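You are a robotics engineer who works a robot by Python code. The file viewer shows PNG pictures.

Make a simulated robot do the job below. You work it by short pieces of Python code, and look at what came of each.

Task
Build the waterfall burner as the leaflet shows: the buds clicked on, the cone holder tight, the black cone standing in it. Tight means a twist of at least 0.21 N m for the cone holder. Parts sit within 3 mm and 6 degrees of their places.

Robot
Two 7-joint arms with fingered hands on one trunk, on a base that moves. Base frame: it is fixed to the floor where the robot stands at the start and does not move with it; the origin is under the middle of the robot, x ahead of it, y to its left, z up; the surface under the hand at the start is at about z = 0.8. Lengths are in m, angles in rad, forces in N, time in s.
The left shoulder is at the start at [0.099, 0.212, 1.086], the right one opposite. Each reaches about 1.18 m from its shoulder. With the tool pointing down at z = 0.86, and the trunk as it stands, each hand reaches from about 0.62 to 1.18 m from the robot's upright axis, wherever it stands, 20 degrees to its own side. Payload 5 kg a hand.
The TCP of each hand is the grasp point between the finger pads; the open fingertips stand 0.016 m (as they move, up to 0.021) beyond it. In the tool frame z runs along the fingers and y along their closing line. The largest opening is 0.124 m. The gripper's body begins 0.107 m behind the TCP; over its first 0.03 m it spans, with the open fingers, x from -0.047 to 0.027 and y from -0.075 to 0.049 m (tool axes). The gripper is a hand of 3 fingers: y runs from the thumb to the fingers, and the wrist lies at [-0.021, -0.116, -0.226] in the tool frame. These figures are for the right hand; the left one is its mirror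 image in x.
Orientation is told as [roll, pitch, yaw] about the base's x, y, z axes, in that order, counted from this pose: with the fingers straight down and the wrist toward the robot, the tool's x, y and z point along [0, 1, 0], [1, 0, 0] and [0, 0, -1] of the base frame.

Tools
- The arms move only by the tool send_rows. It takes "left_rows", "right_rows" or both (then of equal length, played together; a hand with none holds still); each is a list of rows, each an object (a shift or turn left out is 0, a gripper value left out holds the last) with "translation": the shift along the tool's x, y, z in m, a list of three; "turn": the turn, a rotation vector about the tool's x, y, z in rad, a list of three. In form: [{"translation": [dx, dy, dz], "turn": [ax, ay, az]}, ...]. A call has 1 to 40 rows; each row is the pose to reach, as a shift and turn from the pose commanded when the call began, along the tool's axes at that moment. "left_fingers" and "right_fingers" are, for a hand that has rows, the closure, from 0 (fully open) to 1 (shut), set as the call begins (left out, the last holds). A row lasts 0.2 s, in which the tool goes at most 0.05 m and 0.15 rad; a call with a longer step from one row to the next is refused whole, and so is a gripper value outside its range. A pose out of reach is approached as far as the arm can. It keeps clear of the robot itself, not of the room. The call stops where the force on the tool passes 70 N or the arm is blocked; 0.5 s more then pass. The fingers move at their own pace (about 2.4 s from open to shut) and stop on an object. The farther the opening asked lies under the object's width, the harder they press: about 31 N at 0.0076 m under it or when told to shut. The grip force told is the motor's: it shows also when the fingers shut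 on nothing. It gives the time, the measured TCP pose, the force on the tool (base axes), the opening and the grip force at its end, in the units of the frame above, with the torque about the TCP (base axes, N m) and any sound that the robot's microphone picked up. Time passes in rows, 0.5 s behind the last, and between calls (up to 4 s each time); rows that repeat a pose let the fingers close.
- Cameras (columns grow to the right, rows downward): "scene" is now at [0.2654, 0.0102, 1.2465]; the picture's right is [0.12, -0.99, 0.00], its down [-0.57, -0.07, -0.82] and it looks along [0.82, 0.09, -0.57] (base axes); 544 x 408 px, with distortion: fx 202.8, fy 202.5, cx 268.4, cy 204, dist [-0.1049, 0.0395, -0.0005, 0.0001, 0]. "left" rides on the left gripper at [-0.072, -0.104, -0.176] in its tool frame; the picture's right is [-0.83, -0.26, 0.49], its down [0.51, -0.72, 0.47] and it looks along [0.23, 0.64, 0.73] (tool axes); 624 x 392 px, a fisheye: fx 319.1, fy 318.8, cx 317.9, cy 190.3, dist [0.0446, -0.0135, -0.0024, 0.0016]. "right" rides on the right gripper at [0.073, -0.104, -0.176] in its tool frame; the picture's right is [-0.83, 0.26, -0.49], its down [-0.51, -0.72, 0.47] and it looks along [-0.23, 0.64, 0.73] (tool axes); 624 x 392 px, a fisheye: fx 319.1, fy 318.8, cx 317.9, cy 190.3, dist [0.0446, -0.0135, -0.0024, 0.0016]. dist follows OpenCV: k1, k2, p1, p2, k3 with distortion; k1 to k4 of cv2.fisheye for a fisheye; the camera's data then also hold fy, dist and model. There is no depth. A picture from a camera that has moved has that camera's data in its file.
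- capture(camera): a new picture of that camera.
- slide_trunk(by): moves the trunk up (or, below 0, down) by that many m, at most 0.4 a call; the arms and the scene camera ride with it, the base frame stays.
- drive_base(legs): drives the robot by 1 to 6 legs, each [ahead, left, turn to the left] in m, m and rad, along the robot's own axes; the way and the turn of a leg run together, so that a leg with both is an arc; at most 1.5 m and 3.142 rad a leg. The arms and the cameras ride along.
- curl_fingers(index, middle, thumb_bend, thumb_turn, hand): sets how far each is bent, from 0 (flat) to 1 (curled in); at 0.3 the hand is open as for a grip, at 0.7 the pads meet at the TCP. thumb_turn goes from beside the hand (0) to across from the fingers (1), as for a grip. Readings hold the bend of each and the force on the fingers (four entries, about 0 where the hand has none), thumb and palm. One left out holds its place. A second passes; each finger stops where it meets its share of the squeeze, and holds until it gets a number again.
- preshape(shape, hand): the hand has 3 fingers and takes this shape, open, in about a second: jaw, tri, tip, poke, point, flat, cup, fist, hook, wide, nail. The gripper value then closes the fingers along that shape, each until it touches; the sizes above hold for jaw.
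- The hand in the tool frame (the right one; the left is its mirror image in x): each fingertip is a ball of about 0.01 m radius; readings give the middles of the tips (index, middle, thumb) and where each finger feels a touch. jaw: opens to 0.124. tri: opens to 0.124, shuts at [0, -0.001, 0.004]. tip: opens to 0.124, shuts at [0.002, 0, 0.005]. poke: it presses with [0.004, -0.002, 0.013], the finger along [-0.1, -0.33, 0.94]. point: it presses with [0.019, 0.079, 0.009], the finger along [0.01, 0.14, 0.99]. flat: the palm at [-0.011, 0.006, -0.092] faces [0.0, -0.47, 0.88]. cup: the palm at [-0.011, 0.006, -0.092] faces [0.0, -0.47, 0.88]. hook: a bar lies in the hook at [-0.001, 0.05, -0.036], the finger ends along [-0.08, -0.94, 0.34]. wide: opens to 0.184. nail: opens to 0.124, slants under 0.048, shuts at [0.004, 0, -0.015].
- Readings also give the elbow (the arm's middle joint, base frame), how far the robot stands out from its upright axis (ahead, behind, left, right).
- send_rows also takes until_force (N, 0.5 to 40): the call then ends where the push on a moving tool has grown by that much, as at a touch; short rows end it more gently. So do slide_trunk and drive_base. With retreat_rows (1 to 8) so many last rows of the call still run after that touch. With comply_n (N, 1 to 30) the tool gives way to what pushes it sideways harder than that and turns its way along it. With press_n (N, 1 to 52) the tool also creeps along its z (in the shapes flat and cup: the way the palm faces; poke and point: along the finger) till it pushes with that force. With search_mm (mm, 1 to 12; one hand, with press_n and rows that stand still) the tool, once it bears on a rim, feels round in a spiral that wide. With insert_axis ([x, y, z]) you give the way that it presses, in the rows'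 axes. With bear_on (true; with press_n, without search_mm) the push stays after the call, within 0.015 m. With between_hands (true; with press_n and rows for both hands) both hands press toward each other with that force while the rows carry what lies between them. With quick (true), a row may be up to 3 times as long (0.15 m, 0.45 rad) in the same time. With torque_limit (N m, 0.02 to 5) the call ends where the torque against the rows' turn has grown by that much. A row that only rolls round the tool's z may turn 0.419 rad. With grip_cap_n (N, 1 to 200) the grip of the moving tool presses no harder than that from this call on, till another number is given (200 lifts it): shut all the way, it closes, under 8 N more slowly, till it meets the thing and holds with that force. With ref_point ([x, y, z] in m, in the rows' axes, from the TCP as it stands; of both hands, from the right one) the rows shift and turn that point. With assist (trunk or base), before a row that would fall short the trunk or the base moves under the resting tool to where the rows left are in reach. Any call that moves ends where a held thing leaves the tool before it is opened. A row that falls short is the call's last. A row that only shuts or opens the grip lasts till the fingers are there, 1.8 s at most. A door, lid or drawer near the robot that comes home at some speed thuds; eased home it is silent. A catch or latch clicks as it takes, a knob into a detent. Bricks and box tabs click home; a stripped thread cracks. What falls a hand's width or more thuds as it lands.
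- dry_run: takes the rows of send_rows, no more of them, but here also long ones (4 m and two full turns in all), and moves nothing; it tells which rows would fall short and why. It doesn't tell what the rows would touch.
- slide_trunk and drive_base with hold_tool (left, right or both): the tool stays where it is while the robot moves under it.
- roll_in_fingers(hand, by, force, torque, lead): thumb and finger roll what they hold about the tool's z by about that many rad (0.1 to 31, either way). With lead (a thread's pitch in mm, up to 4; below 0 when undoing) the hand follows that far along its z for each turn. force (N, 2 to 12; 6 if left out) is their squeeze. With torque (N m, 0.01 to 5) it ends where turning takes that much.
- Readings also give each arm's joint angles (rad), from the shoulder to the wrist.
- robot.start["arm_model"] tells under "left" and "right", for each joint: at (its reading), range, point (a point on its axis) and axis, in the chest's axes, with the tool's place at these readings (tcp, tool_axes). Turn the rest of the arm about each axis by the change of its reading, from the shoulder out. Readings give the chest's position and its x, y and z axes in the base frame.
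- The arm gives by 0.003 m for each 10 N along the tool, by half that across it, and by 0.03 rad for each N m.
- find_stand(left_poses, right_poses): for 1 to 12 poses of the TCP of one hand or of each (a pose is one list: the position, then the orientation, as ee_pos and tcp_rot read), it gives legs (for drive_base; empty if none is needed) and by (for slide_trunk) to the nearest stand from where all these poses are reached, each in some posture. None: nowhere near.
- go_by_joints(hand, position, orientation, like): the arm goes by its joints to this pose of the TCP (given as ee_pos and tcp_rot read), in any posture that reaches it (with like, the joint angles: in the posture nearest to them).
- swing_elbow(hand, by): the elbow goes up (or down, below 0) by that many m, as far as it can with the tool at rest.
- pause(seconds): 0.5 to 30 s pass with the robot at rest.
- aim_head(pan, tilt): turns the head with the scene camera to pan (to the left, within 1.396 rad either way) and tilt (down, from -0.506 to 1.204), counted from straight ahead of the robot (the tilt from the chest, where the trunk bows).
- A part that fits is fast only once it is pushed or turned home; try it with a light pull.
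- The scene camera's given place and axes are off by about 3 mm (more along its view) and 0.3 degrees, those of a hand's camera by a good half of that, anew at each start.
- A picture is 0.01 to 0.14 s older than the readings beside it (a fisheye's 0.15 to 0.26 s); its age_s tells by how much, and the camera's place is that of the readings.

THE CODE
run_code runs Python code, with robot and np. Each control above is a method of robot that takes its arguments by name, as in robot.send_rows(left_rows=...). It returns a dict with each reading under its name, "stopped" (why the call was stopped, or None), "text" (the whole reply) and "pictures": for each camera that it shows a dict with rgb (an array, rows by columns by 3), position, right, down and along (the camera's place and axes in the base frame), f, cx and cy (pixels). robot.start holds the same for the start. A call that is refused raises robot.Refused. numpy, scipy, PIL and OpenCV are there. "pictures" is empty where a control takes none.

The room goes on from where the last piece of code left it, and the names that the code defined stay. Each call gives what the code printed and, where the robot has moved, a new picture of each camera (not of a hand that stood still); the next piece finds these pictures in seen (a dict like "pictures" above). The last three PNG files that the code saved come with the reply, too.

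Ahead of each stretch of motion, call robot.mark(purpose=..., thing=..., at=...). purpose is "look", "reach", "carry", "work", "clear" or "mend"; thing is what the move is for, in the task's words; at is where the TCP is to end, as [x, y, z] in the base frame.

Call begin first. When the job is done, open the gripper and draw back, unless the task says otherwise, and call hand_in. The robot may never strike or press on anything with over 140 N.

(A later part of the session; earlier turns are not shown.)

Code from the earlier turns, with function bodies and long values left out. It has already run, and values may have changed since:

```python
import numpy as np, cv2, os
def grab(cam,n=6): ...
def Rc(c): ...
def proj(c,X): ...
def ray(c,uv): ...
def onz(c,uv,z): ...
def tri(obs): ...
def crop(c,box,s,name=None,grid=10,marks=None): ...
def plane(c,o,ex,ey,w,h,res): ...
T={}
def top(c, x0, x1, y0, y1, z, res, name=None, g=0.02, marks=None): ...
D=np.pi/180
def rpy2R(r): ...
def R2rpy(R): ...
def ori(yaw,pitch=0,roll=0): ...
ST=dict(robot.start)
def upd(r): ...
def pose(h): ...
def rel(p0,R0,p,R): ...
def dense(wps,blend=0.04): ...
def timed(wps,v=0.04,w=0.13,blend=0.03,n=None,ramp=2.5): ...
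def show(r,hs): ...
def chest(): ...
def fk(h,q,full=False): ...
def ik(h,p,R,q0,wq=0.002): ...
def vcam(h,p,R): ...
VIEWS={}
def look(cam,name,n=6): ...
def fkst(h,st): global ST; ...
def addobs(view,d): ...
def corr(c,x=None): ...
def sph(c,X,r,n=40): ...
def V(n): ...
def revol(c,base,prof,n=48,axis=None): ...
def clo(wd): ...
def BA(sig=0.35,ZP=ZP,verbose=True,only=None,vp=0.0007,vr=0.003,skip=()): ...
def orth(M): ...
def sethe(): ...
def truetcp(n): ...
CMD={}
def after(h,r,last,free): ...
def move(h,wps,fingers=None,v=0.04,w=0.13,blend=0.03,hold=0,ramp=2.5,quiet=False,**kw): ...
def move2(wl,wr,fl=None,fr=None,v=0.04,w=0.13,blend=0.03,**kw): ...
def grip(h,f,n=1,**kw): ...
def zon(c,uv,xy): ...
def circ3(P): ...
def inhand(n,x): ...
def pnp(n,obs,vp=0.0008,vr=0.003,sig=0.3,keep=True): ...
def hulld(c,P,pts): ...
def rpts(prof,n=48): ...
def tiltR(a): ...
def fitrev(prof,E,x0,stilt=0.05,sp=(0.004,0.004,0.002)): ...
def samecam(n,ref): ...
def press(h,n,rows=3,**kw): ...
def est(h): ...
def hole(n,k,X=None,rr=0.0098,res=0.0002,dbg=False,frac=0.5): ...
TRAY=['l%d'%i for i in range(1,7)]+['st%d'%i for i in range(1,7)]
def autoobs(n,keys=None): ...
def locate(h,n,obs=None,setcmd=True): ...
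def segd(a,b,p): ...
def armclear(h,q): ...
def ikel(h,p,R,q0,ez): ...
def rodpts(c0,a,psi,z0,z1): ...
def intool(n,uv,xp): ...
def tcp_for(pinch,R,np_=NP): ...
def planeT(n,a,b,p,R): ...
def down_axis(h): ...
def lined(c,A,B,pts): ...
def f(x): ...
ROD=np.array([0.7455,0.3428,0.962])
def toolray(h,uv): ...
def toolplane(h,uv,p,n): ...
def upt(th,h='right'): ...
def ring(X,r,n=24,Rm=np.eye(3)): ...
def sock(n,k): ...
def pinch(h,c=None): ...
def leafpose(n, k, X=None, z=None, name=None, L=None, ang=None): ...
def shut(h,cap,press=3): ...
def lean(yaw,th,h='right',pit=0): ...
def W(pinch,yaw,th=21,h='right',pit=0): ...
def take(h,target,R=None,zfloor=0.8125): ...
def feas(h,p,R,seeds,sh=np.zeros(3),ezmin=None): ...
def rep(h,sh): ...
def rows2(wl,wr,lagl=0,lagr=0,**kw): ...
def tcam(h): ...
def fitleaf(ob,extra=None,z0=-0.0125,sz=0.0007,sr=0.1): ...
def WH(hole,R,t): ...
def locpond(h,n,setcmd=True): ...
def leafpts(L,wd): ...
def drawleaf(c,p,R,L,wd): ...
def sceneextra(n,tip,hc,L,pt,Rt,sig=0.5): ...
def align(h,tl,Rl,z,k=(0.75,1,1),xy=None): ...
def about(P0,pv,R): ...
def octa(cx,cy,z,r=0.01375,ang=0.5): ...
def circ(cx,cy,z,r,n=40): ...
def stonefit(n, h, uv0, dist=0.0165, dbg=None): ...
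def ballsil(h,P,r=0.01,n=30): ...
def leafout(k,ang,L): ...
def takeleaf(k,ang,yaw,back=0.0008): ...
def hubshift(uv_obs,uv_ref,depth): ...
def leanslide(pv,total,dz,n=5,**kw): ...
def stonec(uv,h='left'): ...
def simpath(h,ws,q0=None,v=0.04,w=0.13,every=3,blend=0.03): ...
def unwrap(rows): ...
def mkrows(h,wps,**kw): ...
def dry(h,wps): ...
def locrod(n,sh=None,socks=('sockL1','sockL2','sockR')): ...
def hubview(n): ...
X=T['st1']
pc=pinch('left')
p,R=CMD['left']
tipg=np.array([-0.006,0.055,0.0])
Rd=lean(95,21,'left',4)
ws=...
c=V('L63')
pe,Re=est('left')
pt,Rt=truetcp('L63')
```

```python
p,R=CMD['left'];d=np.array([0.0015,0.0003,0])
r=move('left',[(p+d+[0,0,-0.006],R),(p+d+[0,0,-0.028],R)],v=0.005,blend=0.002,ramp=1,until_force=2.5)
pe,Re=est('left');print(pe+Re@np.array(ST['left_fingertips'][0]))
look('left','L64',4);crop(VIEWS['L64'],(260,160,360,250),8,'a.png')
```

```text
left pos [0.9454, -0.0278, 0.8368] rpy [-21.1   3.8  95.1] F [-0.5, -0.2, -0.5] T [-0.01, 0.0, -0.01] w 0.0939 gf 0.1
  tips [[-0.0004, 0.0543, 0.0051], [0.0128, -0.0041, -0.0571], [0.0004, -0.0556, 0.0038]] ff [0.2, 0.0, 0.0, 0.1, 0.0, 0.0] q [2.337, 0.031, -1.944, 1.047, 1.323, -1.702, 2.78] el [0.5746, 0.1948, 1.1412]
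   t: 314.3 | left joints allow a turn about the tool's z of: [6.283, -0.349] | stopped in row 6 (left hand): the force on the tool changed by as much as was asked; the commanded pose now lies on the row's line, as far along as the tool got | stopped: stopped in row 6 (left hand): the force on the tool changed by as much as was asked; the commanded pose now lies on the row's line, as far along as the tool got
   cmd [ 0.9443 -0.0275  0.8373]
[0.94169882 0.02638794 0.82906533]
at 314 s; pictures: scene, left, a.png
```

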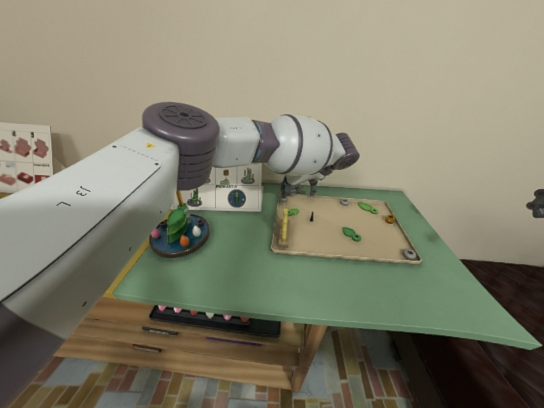

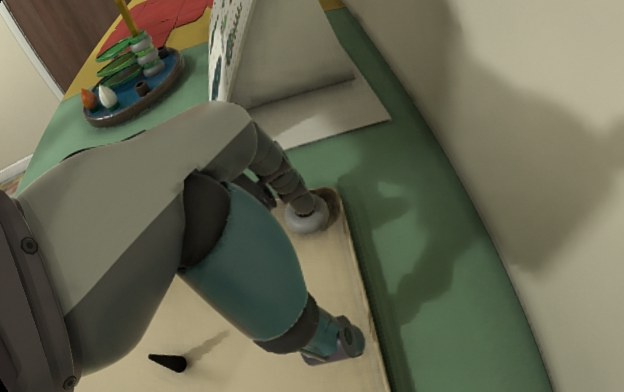

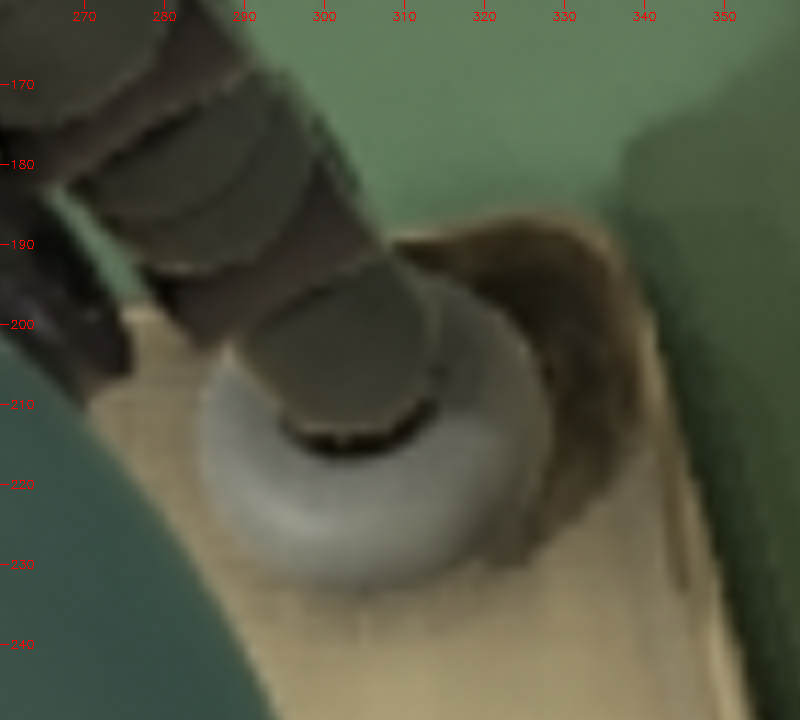

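```python
robot.mark(purpose='work',thing='fourth stone',at=[0.934,-0.098,0.833])
p,R=CMD['left']
r=move('left',[(p+[-0.011,-0.072,0],R)],v=0.009,ramp=2,press_n=2.5,insert_axis=down_axis('left'))
pe,Re=est('left');print(pe+Re@np.array(ST['left_fingertips'][0]))
look('left','L65',4);crop(VIEWS['L65'],(260,130,380,260),6,'a.png')
```

```text
left pos [0.9331, -0.1001, 0.8327] rpy [-21.1   3.8  95.1] F [0.7, -0.2, 1.3] T [0.1, 0.0, -0.02] w 0.0921 gf 0.0
  tips [[-0.0004, 0.0543, 0.0051], [0.0128, -0.0041, -0.0571], [0.0004, -0.0556, 0.0038]] ff [2.1, 0.0, 0.0, 0.0, 0.0, 0.1] q [2.299, -0.099, -1.906, 0.923, 1.309, -1.742, 2.782] el [0.5686, 0.1293, 1.1269]
   t: 317.0 | left_touch: [[0.0042, 0.0534, 0.0102], -, -] | left joints allow a turn about the tool's z of: [2.793, -0.524] | stopped: None
   cmd [ 0.9328 -0.099   0.8334]
[ 0.93017013 -0.04518148  0.82516107]
at 317 s; pictures: scene, left, a.png
```

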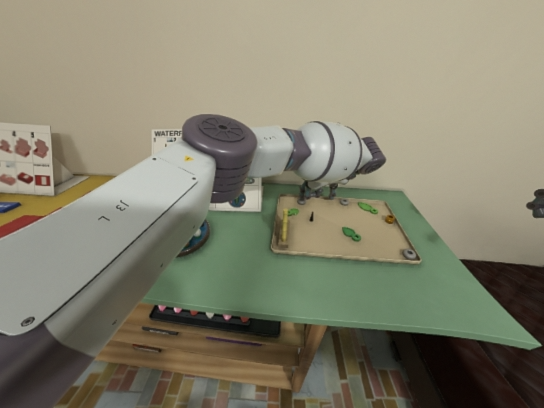

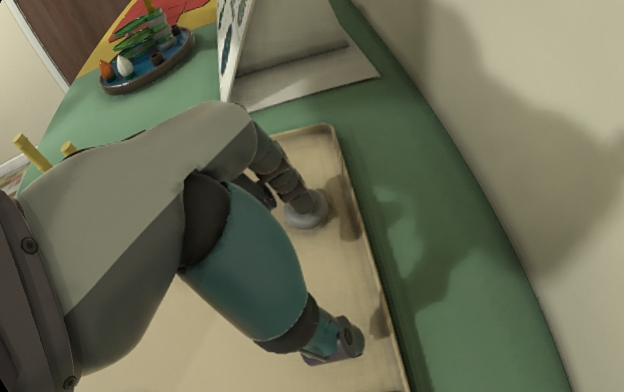

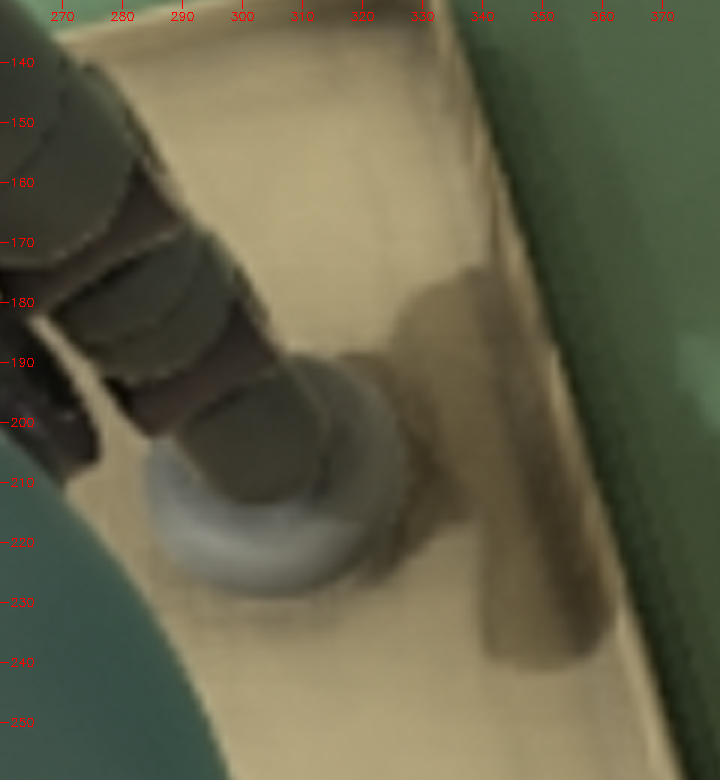

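```python
robot.mark(purpose='reach',thing='fourth stone',at=[0.932,-0.045,0.80])
T['st1']=np.r_[onz(V('L65'),(305.3,209),0.809)[:2],0.8157];X=T['st1'];print(X)
p,R=CMD['left']
ws=[(p+[0,0.002,0.016],R),W([X[0],X[1]-0.01,0.855],97,21,'left',1),W([X[0],X[1],0.838],97,21,'left')]
r=move('left',ws,fingers=clo(0.045),v=0.012,blend=0.008,ramp=1.5)
look('left','L66',4);o=hole('L66','st1',rr=0.0105);print(o)
T['st1']=onz(V('L66'),o[0],0.8157);print(T['st1'],truetcp('L66')[0],est('left')[0],CMD['left'][0])
c=V('L66');crop(c,(230,150,430,370),4,'a.png',marks=proj(c,circ(*T['st1'][:2],0.8157,0.0075)))
```

```text
[ 0.9280699  -0.04460815  0.8157    ]
left pos [0.9316, -0.0447, 0.8212] rpy [-21.1   0.2  96.8] F [0.0, 0.0, 0.4] T [0.02, 0.0, 0.0] w 0.0545 gf 1.7
  tips [[-0.0017, 0.0368, -0.0063], [0.0128, -0.0041, -0.0571], [-0.0025, -0.0329, -0.0161]] ff [0.0, 0.0, 0.0, 0.0, 0.0, 0.1] q [2.25, -0.014, -1.848, 0.998, 1.192, -1.822, 2.784] el [0.5756, 0.1704, 1.1086]
   t: 319.4 | left joints allow a turn about the tool's z of: [2.618, -0.349] | stopped: None
   cmd [ 0.9309 -0.0443  0.8222]
(array([314.36225218, 259.95057726]), 0.0002486)
[ 0.92837552 -0.04329488  0.8157    ] [ 0.93105513 -0.0452157   0.82178821] [ 0.93175788 -0.04463102  0.82164599] [ 0.93091005 -0.04425943  0.82217433]
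at 320 s; pictures: scene, left, a.png
```

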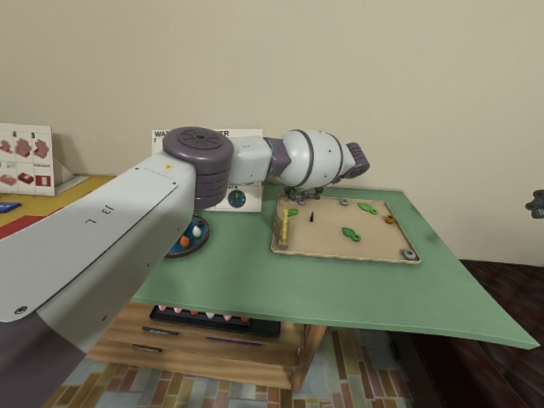

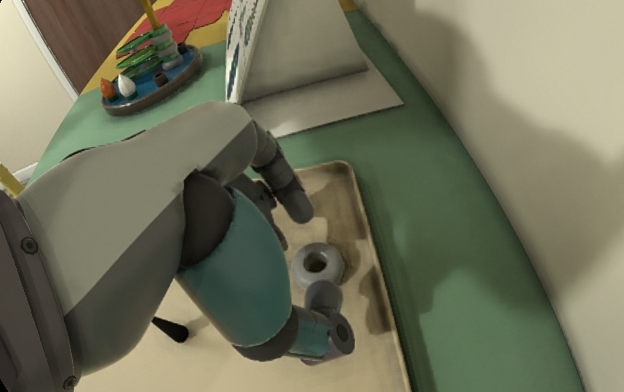

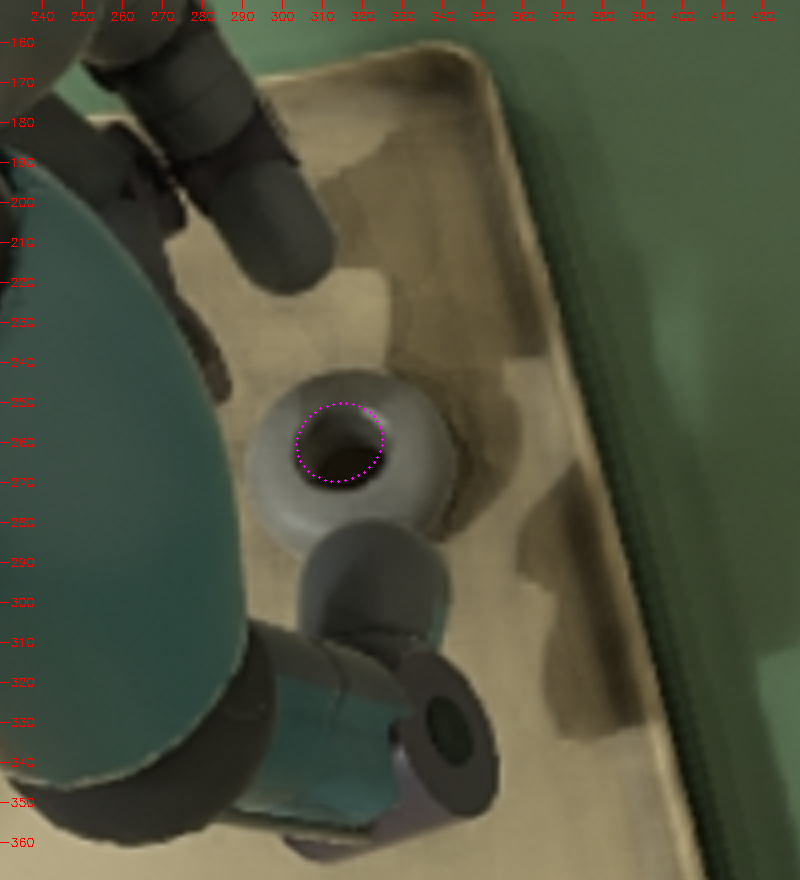

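```python
T['st1']=onz(V('L66'),(314.7,262),0.8157);print(T['st1'])
r=take('left',T['st1'],lean(97,21,'left'))
look('left','L67',4);crop(VIEWS['L67'],(260,190,380,310),6,'a.png')
```

```text
[ 0.92838618 -0.0449125   0.8157    ]
left pos [0.9307, -0.0445, 0.7997] rpy [-21.2  -0.1  96.8] F [-0.2, -0.6, 1.1] T [0.02, -0.03, 0.01] w 0.0449 gf 0.0
  tips [[-0.0027, 0.0324, -0.0142], [0.0128, -0.0041, -0.0571], [-0.0021, -0.0345, -0.0161]] ff [1.4, 0.0, 0.1, 0.0, 0.0, 0.0] q [2.218, -0.017, -1.847, 0.988, 1.169, -1.81, 2.793] el [0.5766, 0.1708, 1.091]
   t: 321.6 | left_touch: [[0.0028, 0.0262, -0.0061], -, -] | left joints allow a turn about the tool's z of: [2.618, -0.349] | stopped in row 7 (left hand): the force on the tool changed by as much as was asked; the commanded pose now lies on the row's line, as far along as the tool got | stopped: stopped in row 7 (left hand): the force on the tool changed by as much as was asked; the commanded pose now lies on the row's line, as far along as the tool got
   cmd [ 0.9309 -0.0444  0.7997]
pinch [ 0.928  -0.0447  0.8155]
at 322 s; pictures: scene, left, a.png
```

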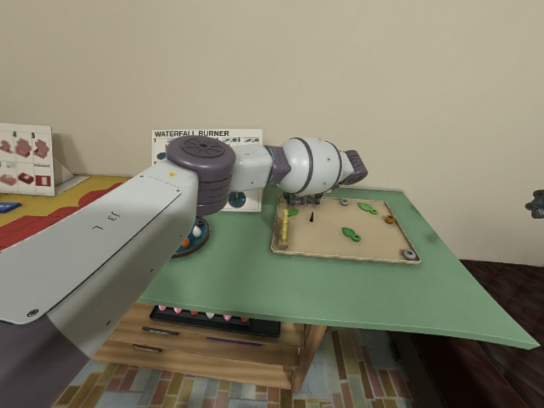

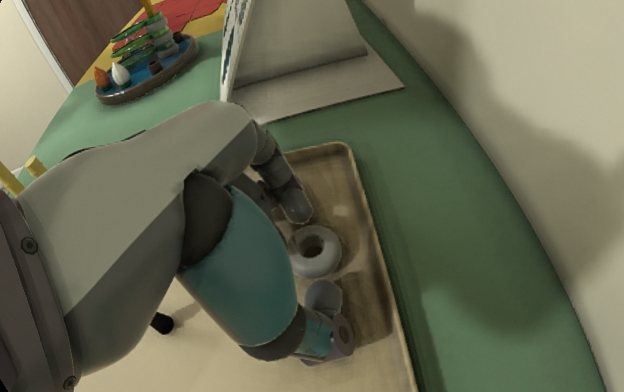

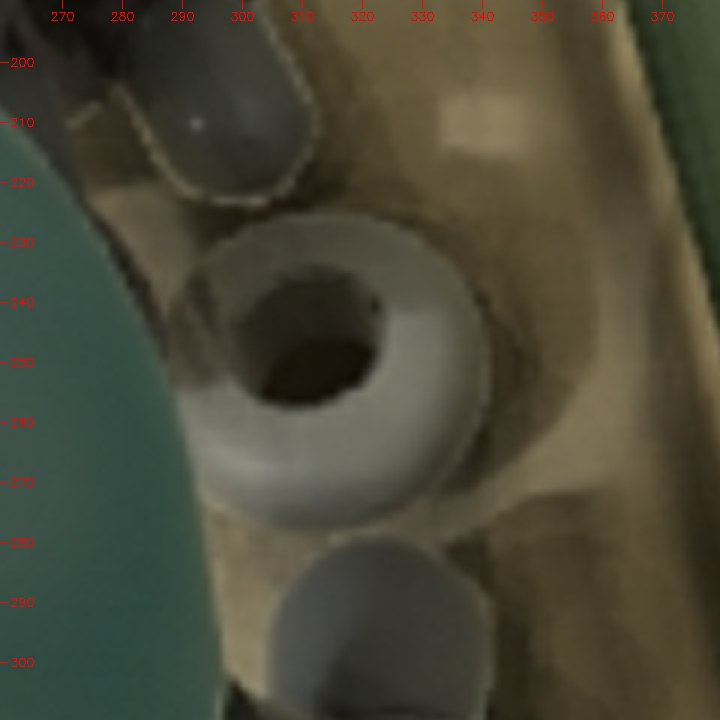

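```python
r=shut('left',6)
robot.mark(purpose='carry',thing='fourth stone',at=[0.7455,0.3428,0.878])
p,R=CMD['left']
r=move('left',[(p+[0,0,0.03],R)],v=0.008,ramp=1.5)
look('left','L68',4);crop(VIEWS['L68'],(270,205,360,295),8,'b.png')
TRAY.remove('st1')
if 0.026<r['left_grip_width']<0.034 and min(r['left_finger forces'][0],r['left_finger forces'][4])>2:
    tc=stonec((313.3,252));print(tc.round(4))
    Rr=lean(30,21,'left');p,R=CMD['left']
    ws=[(p+[0,0,0.06],R),WH([0.87,0.0,1.0],lean(86,21,'left'),tc),WH([0.755,0.29,1.005],lean(34,21,'left'),tc),WH([ROD[0]+0.0015,ROD[1],0.983],Rr,tc)]
    r=move('left',ws,v=0.034,blend=0.03)
    look('left','L69',4);pe,Re=est('left');pt,Rt=truetcp('L69');print('centre est',(pe+Re@tc).round(4),'cam',(pt+Rt@tc).round(4))
    crop(VIEWS['L69'],(270,205,400,345),6,'a.png',marks=proj(V('L69'),np.vstack([circ(*ROD[:2],0.962,0.0036,12),circ(*T['sockR'],0.0057,16)])))
```

```text
left pos [0.931, -0.0451, 0.7991] rpy [-21.2  -0.1  96.8] F [0.6, 0.0, 4.8] T [-0.01, 0.09, -0.01] w 0.0293 gf 5.6
  tips [[-0.0044, 0.0238, -0.0149], [0.0131, -0.0036, -0.07], [-0.0027, -0.0253, -0.0172]] ff [9.6, 0.1, 0.1, 0.0, 8.1, 0.0] q [2.217, -0.017, -1.847, 0.988, 1.168, -1.81, 2.794] el [0.5783, 0.1682, 1.0923]
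   t: 323.8 | left_mean force: [0.2, -0.26, 3.07] | left_touch: [[-0.0029, 0.0172, -0.0126], -, [-0.0011, -0.018, -0.0153]] | right_mean force: [-0.27, -0.08, 0.2] | left joints allow a turn about the tool's z of: [2.618, -0.349] | stopped: None
left pos [0.9313, -0.0457, 0.8268] rpy [-21.2   0.1  96.8] F [0.0, 1.0, -0.3] T [0.03, 0.0, 0.02] w 0.0286 gf 5.7
  tips [[-0.0041, 0.0237, -0.0146], [0.0131, -0.0036, -0.07], [-0.0027, -0.0253, -0.0172]] ff [6.1, 0.0, 0.1, 0.0, 6.3, 0.0] q [2.243, -0.01, -1.82, 1.0, 1.171, -1.84, 2.779] el [0.5754, 0.1726, 1.1002]
   t: 325.5 | left_touch: [[-0.0059, 0.0176, -0.0141], -, [-0.0025, -0.0185, -0.0161]] | left joints allow a turn about the tool's z of: [2.618, -0.349] | stopped: None
   cmd [ 0.931  -0.0446  0.829 ]
[-0.0033 -0.0016 -0.0113]
left pos [0.7484, 0.3433, 0.9691] rpy [-21.   -0.1  30.3] F [0.6, 0.1, 0.3] T [-0.04, -0.02, 0.0] w 0.0285 gf 6.0
  tips [[-0.0045, 0.023, -0.0148], [0.0134, -0.0029, -0.0705], [-0.0032, -0.0276, -0.0161]] ff [6.1, 0.0, 0.0, 0.0, 6.0, 0.1] q [2.587, 1.276, -1.834, 2.077, 1.131, -1.164, 1.555] el [0.2598, 0.6575, 1.147]
   t: 329.8 | left_touch: [[-0.0059, 0.0162, -0.0133], -, [-0.0016, -0.0181, -0.0151]] | left joints allow a turn about the tool's z of: [4.014, -1.745] | stopped: None
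   cmd [0.7489 0.3428 0.9713]
centre est [0.7459 0.343  0.9808] cam [0.7447 0.3436 0.981 ]
at 330 s; pictures: scene, left, b.png, a.png
```

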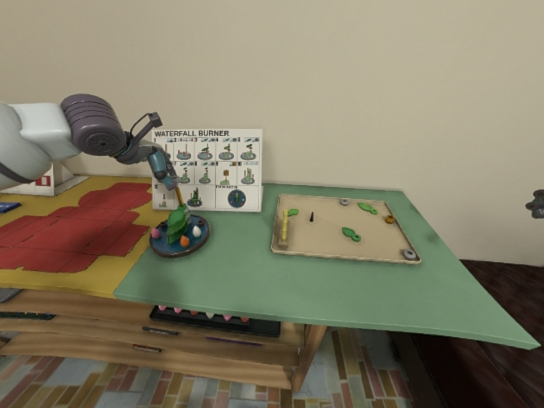

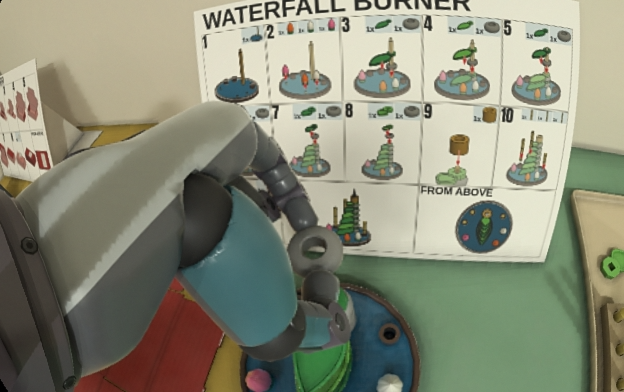

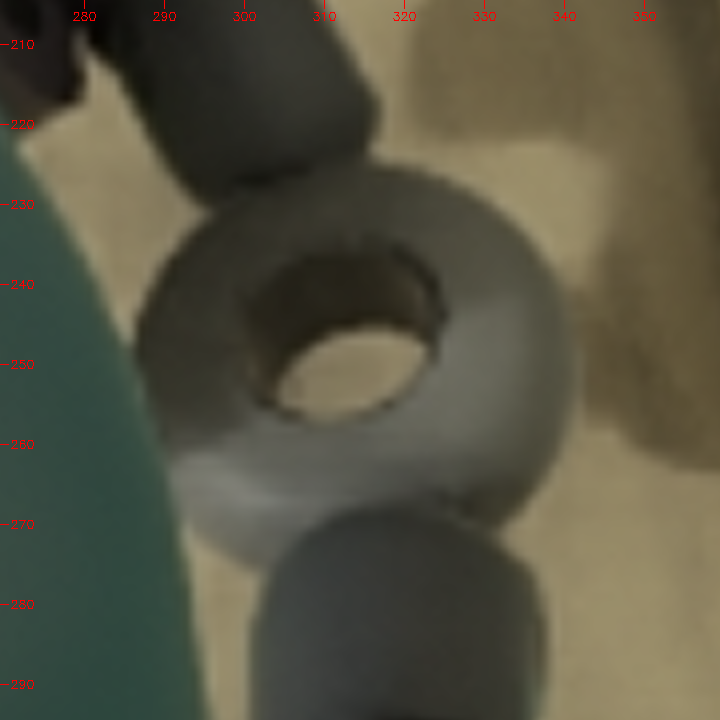

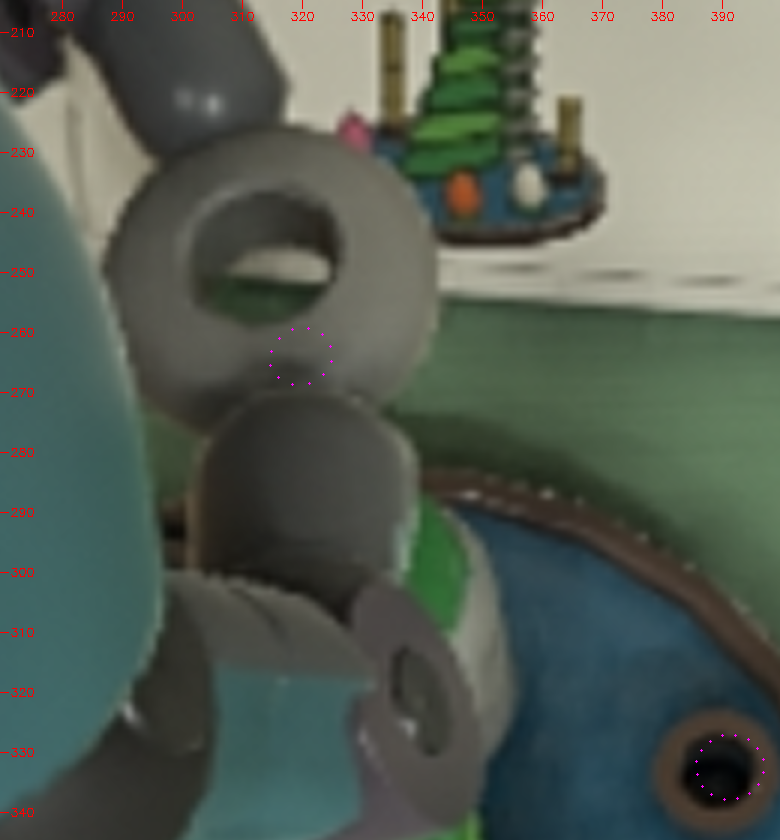

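```python
tc=stonec((315.2,251.8));print(tc.round(4))
p,R=CMD['left'];d=np.array([-0.0002,0.0007,0])
r=move('left',[(p+d+[0,0,-0.005],R),(p+d+[0,0,-0.022],R)],v=0.005,blend=0.003,ramp=1.5,until_force=3)
def stoneview(n):
    look('left',n,4);pe,Re=est('left');print('centre est',(pe+Re@tc).round(4))
    m=proj(tcam('left'),np.array([tc+upt(LEAN,'left')*z for z in (0.007,0.003,0,-0.007)]));print(m.round(1))
    crop(VIEWS[n],(280,215,350,285),10,'a.png',marks=m,grid=5)
LEAN=21;stoneview('L70')
```

```text
[-0.0048 -0.0025 -0.0118]
left pos [0.7501, 0.3423, 0.9481] rpy [-20.8   0.   29.9] F [0.1, -0.3, -0.5] T [0.02, -0.01, -0.01] w 0.0285 gf 6.0
  tips [[-0.0045, 0.023, -0.0148], [0.0134, -0.0029, -0.0705], [-0.0032, -0.0276, -0.0161]] ff [5.9, 0.1, 0.0, 0.1, 6.0, 0.0] q [2.55, 1.278, -1.841, 2.079, 1.098, -1.134, 1.562] el [0.2637, 0.6608, 1.1405]
   t: 331.3 | left_touch: [[-0.0064, 0.0153, -0.0143], -, [-0.0022, -0.0188, -0.015]] | left joints allow a turn about the tool's z of: [4.014, -1.745] | stopped: None
   cmd [0.7487 0.3435 0.9493]
centre est [0.7473 0.3407 0.9602]
[[313.3 246.5]
 [314.4 249.6]
 [315.2 251.8]
 [317.  256.8]]
at 331 s; pictures: scene, left, a.png
```

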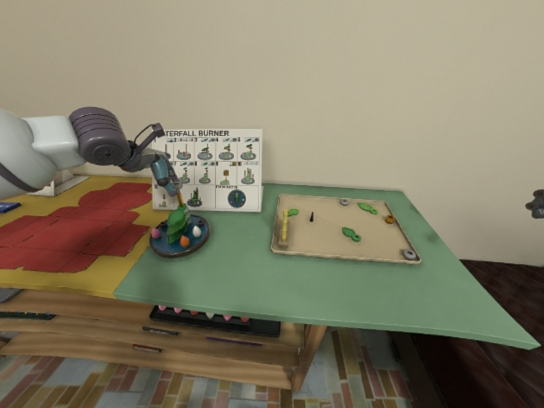

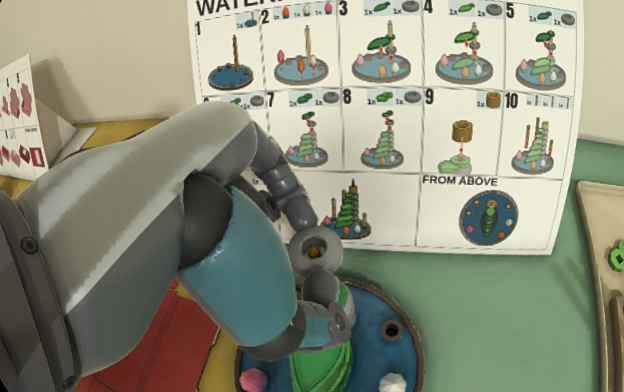

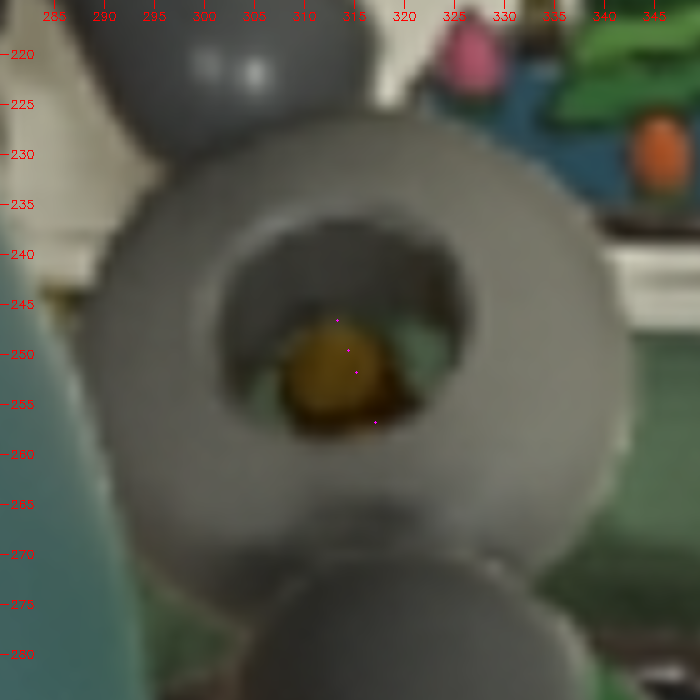

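```python
def stonedown(uv,ref,zend,lean_=21):
    u=upt(lean_,'left');pl=tc+u*0.002
    a=toolplane('left',uv,pl,u);b=toolplane('left',ref,pl,u);p,R=CMD['left'];d=R@(a-b);d[2]=0;print(d.round(4))
    dz=zend-est('left')[0][2]
    return move('left',[(p+d+[0,0,-0.002],R),(p+d+[0,0,dz],R)],v=0.005,blend=0.001,ramp=1.5,until_force=6,comply_n=1.2)
r=stonedown((313,251.3),(314.7,250.8),0.871)
look('left','L71',4);crop(VIEWS['L71'],(250,190,390,330),5,'a.png')
if r['stopped'] and abs(r['left_ee_pos'][2]-0.8775)<0.004:
    robot.mark(purpose='clear',thing='fourth stone',at=[0.75,0.341,1.0])
    p,R=CMD['left'];r=move('left',[(p+[0,0,0.001],R)],fingers=clo(0.043),v=0.005,hold=1)
    X=T['l4'];a4=np.arctan2(*(T['l4tip']-X)[[1,0]])/D;print(X,T['l4tip'],a4);y4=a4-90
    pc=pinch('left');p,R=CMD['left']
    ws=[(p+[0,0,1.015-pc[2]],R),W([0.82,0.02,1.015],-5,12,'left'),W([X[0]-0.01,X[1]+0.04,0.93],y4+3,3,'left',-2),W([X[0],X[1],0.842],y4,3,'left',-2)]
    print(dry('left',ws+[W([X[0],X[1],0.814],y4,3,'left',-2)]));q=simpath('left',ws+[W([X[0],X[1],0.814],y4,3,'left',-2)],every=4)
    top(V('L39'),0.86,0.99,-0.40,-0.25,0.808,0.0002,'b.png',marks=np.vstack([leafout('l4',a4,0.07),[X+np.array([np.cos(y4*D),np.sin(y4*D),0])*t+np.array([np.cos(a4*D),np.sin(a4*D),0])*s for t in(-0.068,0.068) for s in(-0.012,0.012)]]))
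```

```text
[-0.0005  0.001   0.    ]
left pos [0.7481, 0.3426, 0.8808] rpy [-20.8   0.   29.9] F [-0.8, 0.3, 0.9] T [0.0, -0.02, -0.01] w 0.0285 gf 5.8
  tips [[-0.0045, 0.023, -0.0148], [0.0134, -0.0029, -0.0705], [-0.004, -0.0271, -0.0156]] ff [6.4, 0.0, 0.1, 0.0, 6.9, 0.0] q [2.424, 1.286, -1.848, 2.089, 0.972, -1.059, 1.63] el [0.2596, 0.6601, 1.1201]
   t: 335.1 | left_touch: [[-0.0059, 0.0161, -0.014], -, [-0.0019, -0.0185, -0.0161]] | left joints allow a turn about the tool's z of: [0.873, -1.745] | stopped in row 17 (left hand): the force on the tool changed by as much as was asked; the commanded pose now lies on the row's line, as far along as the tool got | stopped: stopped in row 17 (left hand): the force on the tool changed by as much as was asked; the commanded pose now lies on the row's line, as far along as the tool got
   cmd [0.7475 0.3429 0.8799]
left pos [0.7505, 0.3434, 0.8802] rpy [-20.9   0.   29.8] F [-0.1, 0.0, -0.2] T [0.0, -0.03, -0.02] w 0.0424 gf 0.2
  tips [[-0.0034, 0.0308, -0.0141], [0.013, -0.0037, -0.0577], [-0.0027, -0.0331, -0.0159]] ff [0.0, 0.0, 0.0, 0.1, 0.0, 0.0] q [2.424, 1.285, -1.848, 2.086, 0.972, -1.058, 1.628] el [0.2638, 0.6595, 1.1178]
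   t: 336.8 | left joints allow a turn about the tool's z of: [0.873, -1.745] | stopped: None
   cmd [0.7475 0.3429 0.8809]
[ 0.90171025 -0.31778499  0.81000867] [ 0.96580233 -0.26985772  0.79541475] 36.788692315425536
every row is in reach
left fingertips at the last pose, as now bent (base frame): [[0.919, -0.343, 0.813], [0.912, -0.303, 0.855], [0.881, -0.292, 0.813]]
0 [0.747 0.343 0.889] [ 2.44  1.29 -1.84  2.09  0.99 -1.07  1.62] 0.0 clr (array([0.407, 1.   ]), array([0.262, 0.661, 1.12 ]))
4 [0.756 0.304 0.999] [ 2.57  1.2  -1.75  2.05  1.19 -1.2   1.5 ] 0.0 clr (array([0.435, 1.   ]), array([0.29 , 0.645, 1.159]))
8 [0.79  0.152 0.999] [ 2.54  0.92 -1.74  1.95  1.24 -1.14  1.39] 0.0 clr (array([0.344, 1.   ]), array([0.399, 0.57 , 1.191]))
12 [0.825 0.001 0.993] [ 2.5   0.62 -1.71  1.75  1.33 -1.07  1.17] 0.0 clr (array([0.286, 1.   ]), array([0.49 , 0.462, 1.205]))
16 [ 0.861 -0.145  0.952] [ 2.39  0.34 -1.68  1.47  1.42 -0.93  0.74] 0.0 clr (array([0.241, 0.813]), array([0.551, 0.34 , 1.175]))
20 [ 0.895 -0.284  0.897] [ 2.25  0.02 -1.6   1.03  1.59 -0.89  0.15] 0.0 clr (array([0.184, 0.481]), array([0.575, 0.186, 1.114]))
24 [ 0.904 -0.317  0.798] [ 2.13 -0.08 -1.62  0.86  1.59 -0.81  0.01] 0.0 clr (array([0.109, 0.428]), array([0.569, 0.137, 1.054]))
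at 337 s; pictures: scene, left, a.png, b.png
```

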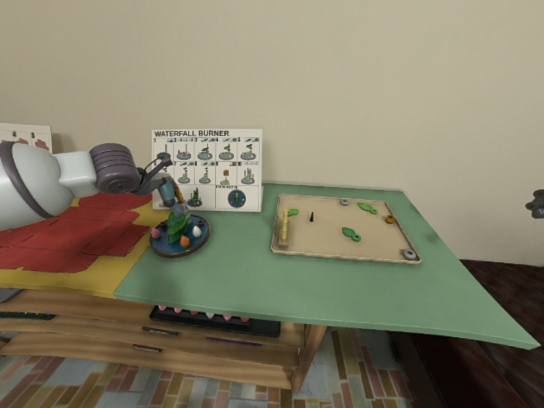

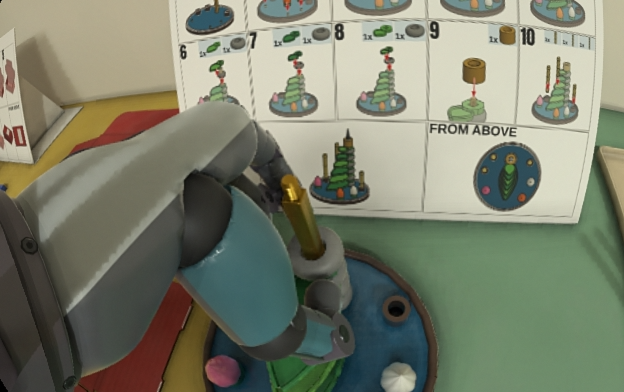

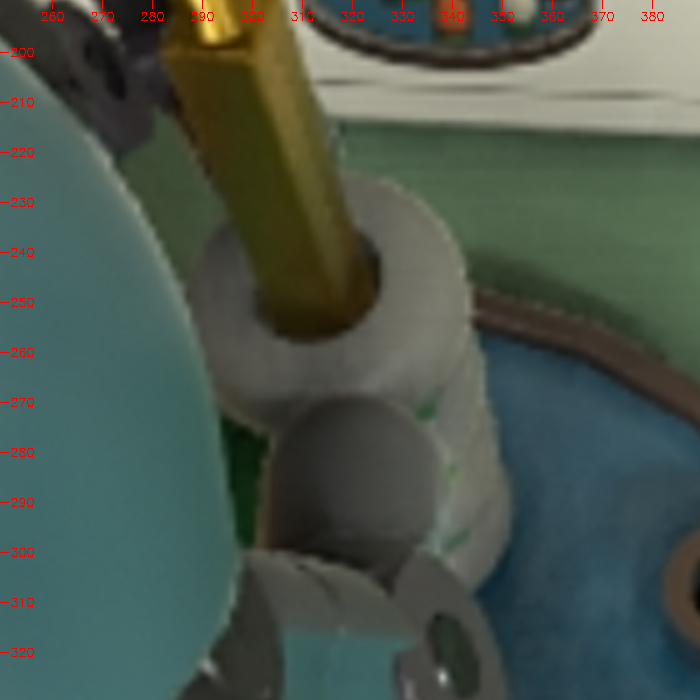

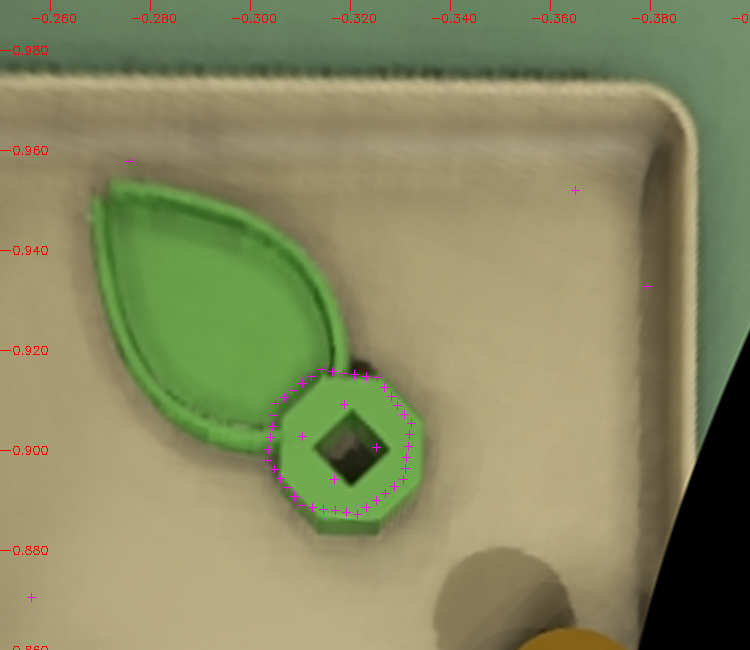

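```python
robot.mark(purpose='reach',thing='fourth leaf',at=[0.902,-0.318,0.80])
a4=44.3;y4=a4-90
ws=[(p+[0,0,1.015-pc[2]],R),W([0.82,0.02,1.015],-5,12,'left'),W([X[0]-0.01,X[1]+0.04,0.93],y4+3,3,'left',-2),W([X[0],X[1],0.842],y4,3,'left',-2)]
r=move('left',ws)
look('left','L72',6)
try: locate('left','L72');CMD['left']=((CMD['left'][0]+ws[-1][0])/2,CMD['left'][1])
except Exception as e: print(e)
top(V('L72'),0.86,0.98,-0.39,-0.26,0.81,0.00015,'b.png',marks=leafout('l4',a4,0.07))
```

```text
left pos [0.9052, -0.3199, 0.8279] rpy [ -2.8  -2.  -45.8] F [0.1, -0.6, -0.5] T [-0.03, 0.04, 0.02] w 0.0424 gf 0.0
  tips [[-0.0034, 0.0308, -0.0141], [0.0129, -0.0038, -0.0565], [-0.0027, -0.0331, -0.0159]] ff [0.1, 0.0, 0.0, 0.1, 0.1, 0.0] q [2.162, -0.072, -1.613, 0.923, 1.457, -0.841, 0.253] el [0.5733, 0.1439, 1.071]
   t: 342.1 | left joints allow a turn about the tool's z of: [0.698, -1.396] | stopped: None
   cmd [ 0.9037 -0.3167  0.8261]
['l4', 'st3']
L72 dx [0.28 0.41 1.16] [-0.06 -0.11  0.08] res [-0.3  0.3  0.5 -0.3]
true [ 0.9059 -0.32    0.8261] [ -3.04  -2.03 -46.05] est [ 0.9051 -0.3196  0.8284] [ -2.88  -2.03 -45.95] cmd [ 0.9037 -0.3167  0.8261] [ -3.   -2.  -45.7]
at 342 s; pictures: scene, left, b.png
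```

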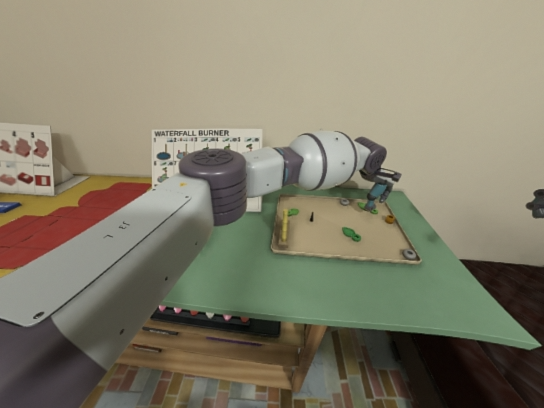

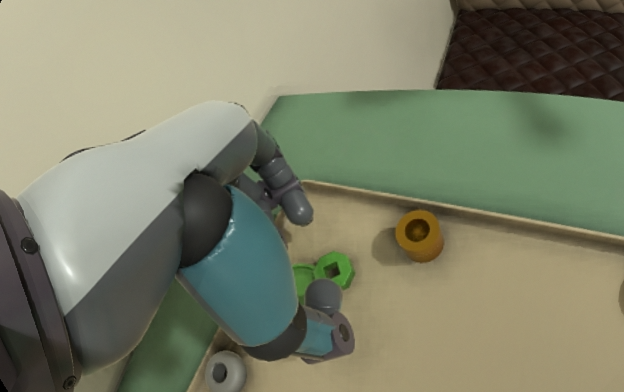

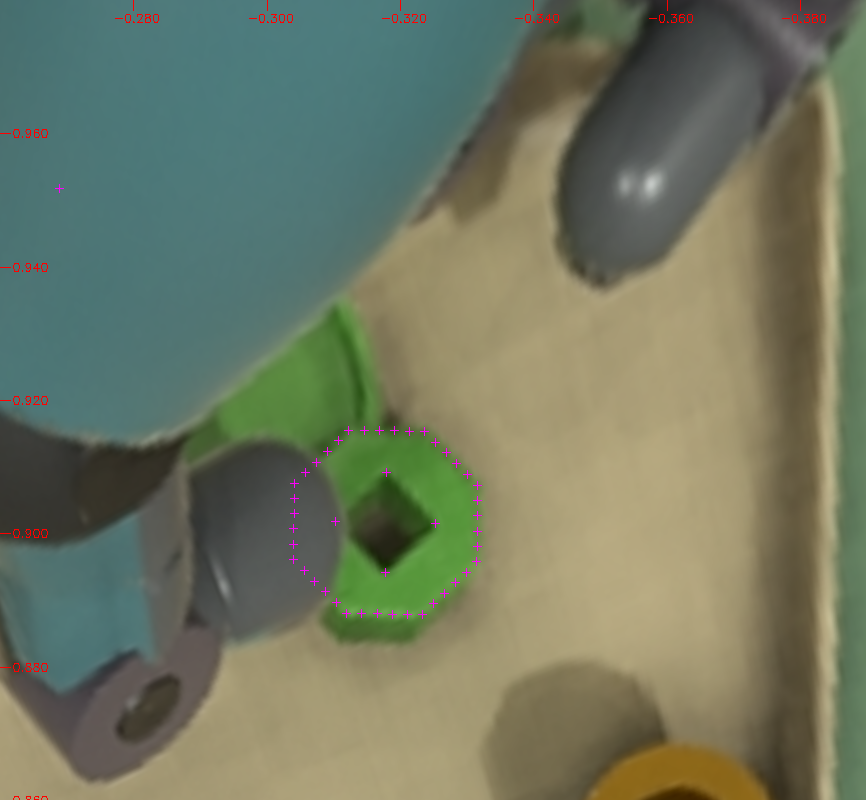

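```python
d=np.array([np.cos(a4*D),np.sin(a4*D),0]);ey=np.array([np.cos(y4*D),np.sin(y4*D),0])
r=take('left',T['l4']-d*0.0008-ey*0.001,lean(y4,3,'left',-2))
look('left','L73',4);crop(VIEWS['L73'],(260,190,380,310),6,'a.png')
```

```text
left pos [0.8992, -0.3149, 0.7992] rpy [ -2.8  -2.  -45.8] F [-0.1, 0.3, 0.6] T [0.0, -0.02, 0.02] w 0.0426 gf 0.0
  tips [[-0.0034, 0.0308, -0.0141], [0.0129, -0.0038, -0.0565], [-0.0029, -0.0327, -0.0174]] ff [0.0, 0.0, 0.0, 0.0, 0.1, 0.0] q [2.129, -0.052, -1.623, 0.955, 1.415, -0.817, 0.279] el [0.5721, 0.1522, 1.0561]
   t: 344.3 | left joints allow a turn about the tool's z of: [0.698, -1.396] | stopped in row 9 (left hand): the force on the tool changed by as much as was asked; the commanded pose now lies on the row's line, as far along as the tool got | stopped: stopped in row 9 (left hand): the force on the tool changed by as much as was asked; the commanded pose now lies on the row's line, as far along as the tool got
   cmd [ 0.8999 -0.3137  0.7998]
pinch [ 0.8979 -0.3149  0.8157]
at 344 s; pictures: scene, left, a.png
```

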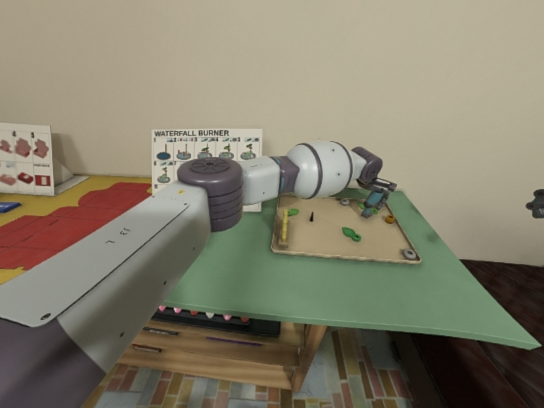

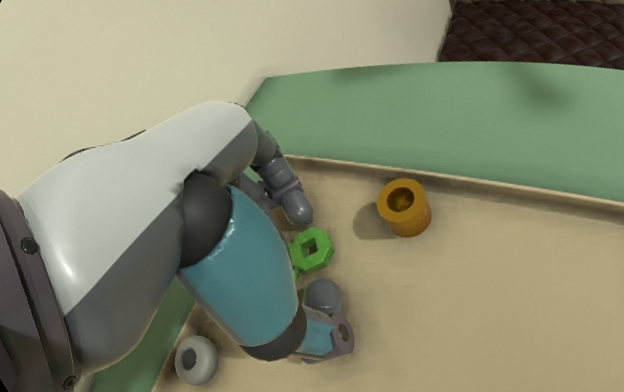

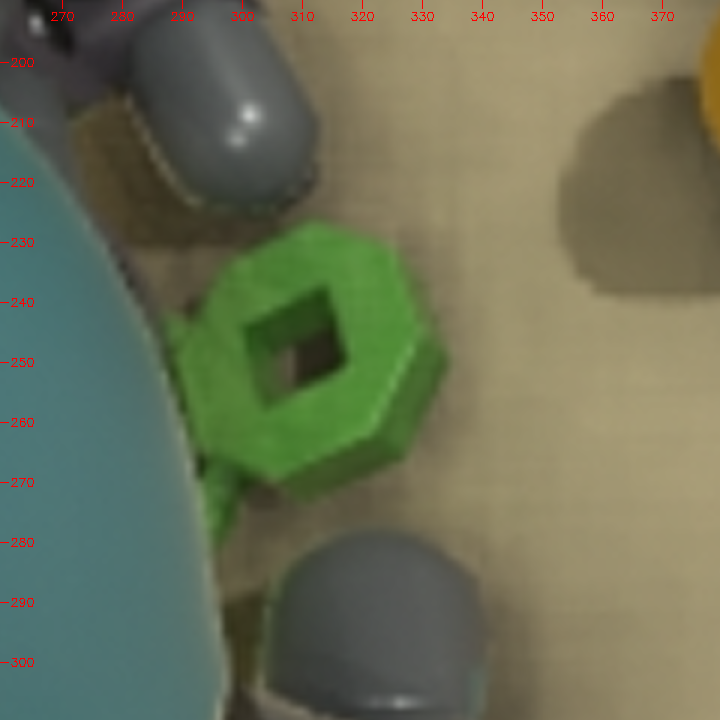

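```python
r=shut('left',12)
robot.mark(purpose='carry',thing='fourth leaf',at=[0.7455,0.3445,0.897])
p,R=CMD['left']
r=move('left',[(p+[-0.001,0,0.035],R)],v=0.008,ramp=1.5)
look('left','L74',4);crop(VIEWS['L74'],(270,205,350,290),8,'c.png')
TRAY.remove('l4')
if 0.017<r['left_grip_width']<0.026 and min(r['left_finger forces'][0],r['left_finger forces'][4])>5:
    tl=np.array([-0.001,-0.003,-0.0118]);p,R=CMD['left'];Rr=lean(91,1,'left',-1.5)
    ws=[(p+[0,0,0.05],R),WH([0.86,-0.2,0.98],lean(-22,3,'left',-2),tl),WH([0.80,0.02,1.005],lean(30,2,'left',-2),tl),WH([0.752,0.28,1.005],lean(85,1,'left',-2),tl),WH([ROD[0]+0.0008,ROD[1],0.985],Rr,tl)]
    t_=dry('left',ws);print(t_)
    if t_.startswith('every'):
        r=move('left',ws,v=0.036,blend=0.035)
        look('left','L75',8);crop(VIEWS['L75'],(280,220,360,295),11,'a.png',grid=5)
        look('scene','S17',6); VIEWS['S17']['dx']=np.zeros(6);crop(V('S17'),(135,150,215,230),10,'b.png')
```

```text
left pos [0.8992, -0.3149, 0.7994] rpy [ -2.9  -2.2 -45.9] F [0.9, 0.0, 3.6] T [-0.03, 0.03, 0.0] w 0.0207 gf 12.2
  tips [[-0.0058, 0.0188, -0.0138], [0.0132, -0.0039, -0.0701], [-0.0033, -0.0223, -0.0161]] ff [10.7, 0.0, 0.1, 0.1, 11.0, 0.1] q [2.128, -0.052, -1.621, 0.955, 1.415, -0.817, 0.279] el [0.5721, 0.1522, 1.0561]
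   t: 346.8 | left_mean force: [0.13, 0.18, 3.84] | left_touch: [[-0.0006, 0.0117, -0.0084], -, [-0.0016, -0.0156, -0.012]] | right_mean force: [0.26, 0.39, 0.24] | left joints allow a turn about the tool's z of: [0.698, -1.396] | stopped: None
left pos [0.8997, -0.3142, 0.8321] rpy [ -2.9  -2.1 -45.9] F [0.1, -0.2, -0.1] T [0.01, 0.04, -0.05] w 0.0194 gf 11.6
  tips [[-0.0058, 0.0188, -0.0138], [0.0133, -0.0029, -0.0707], [-0.0029, -0.0241, -0.0163]] ff [9.5, 0.0, 0.1, 0.0, 9.5, 0.0] q [2.157, -0.045, -1.592, 0.97, 1.422, -0.859, 0.281] el [0.5727, 0.155, 1.0684]
   t: 348.3 | left_touch: [[-0.0009, 0.0116, -0.0076], -, [-0.0023, -0.0163, -0.0112]] | left joints allow a turn about the tool's z of: [0.698, -1.396] | stopped: None
   cmd [ 0.8986 -0.3139  0.8352]
every row is in reach
left fingertips at the last pose, as now bent (base frame): [[0.749, 0.364, 0.985], [0.73, 0.34, 1.041], [0.748, 0.321, 0.986]]
left pos [0.7464, 0.3472, 0.9702] rpy [-1.1 -1.6 90.9] F [1.1, 0.2, 0.4] T [0.01, 0.01, -0.04] w 0.0193 gf 12.0
  tips [[-0.0058, 0.0188, -0.0138], [0.0133, -0.0029, -0.0707], [-0.0032, -0.0231, -0.0162]] ff [9.3, 0.0, 0.0, 0.0, 9.1, 0.1] q [2.67, 0.826, -1.99, 1.791, 1.415, -1.958, 2.412] el [0.4164, 0.5422, 1.2368]
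   t: 353.5 | left_touch: [[-0.0013, 0.0117, -0.0087], -, [-0.0011, -0.0161, -0.0116]] | left joints allow a turn about the tool's z of: [5.061, -0.873] | stopped: None
   cmd [0.7454 0.3461 0.9733]
at 354 s; pictures: scene, left, c.png, a.png, b.png
```

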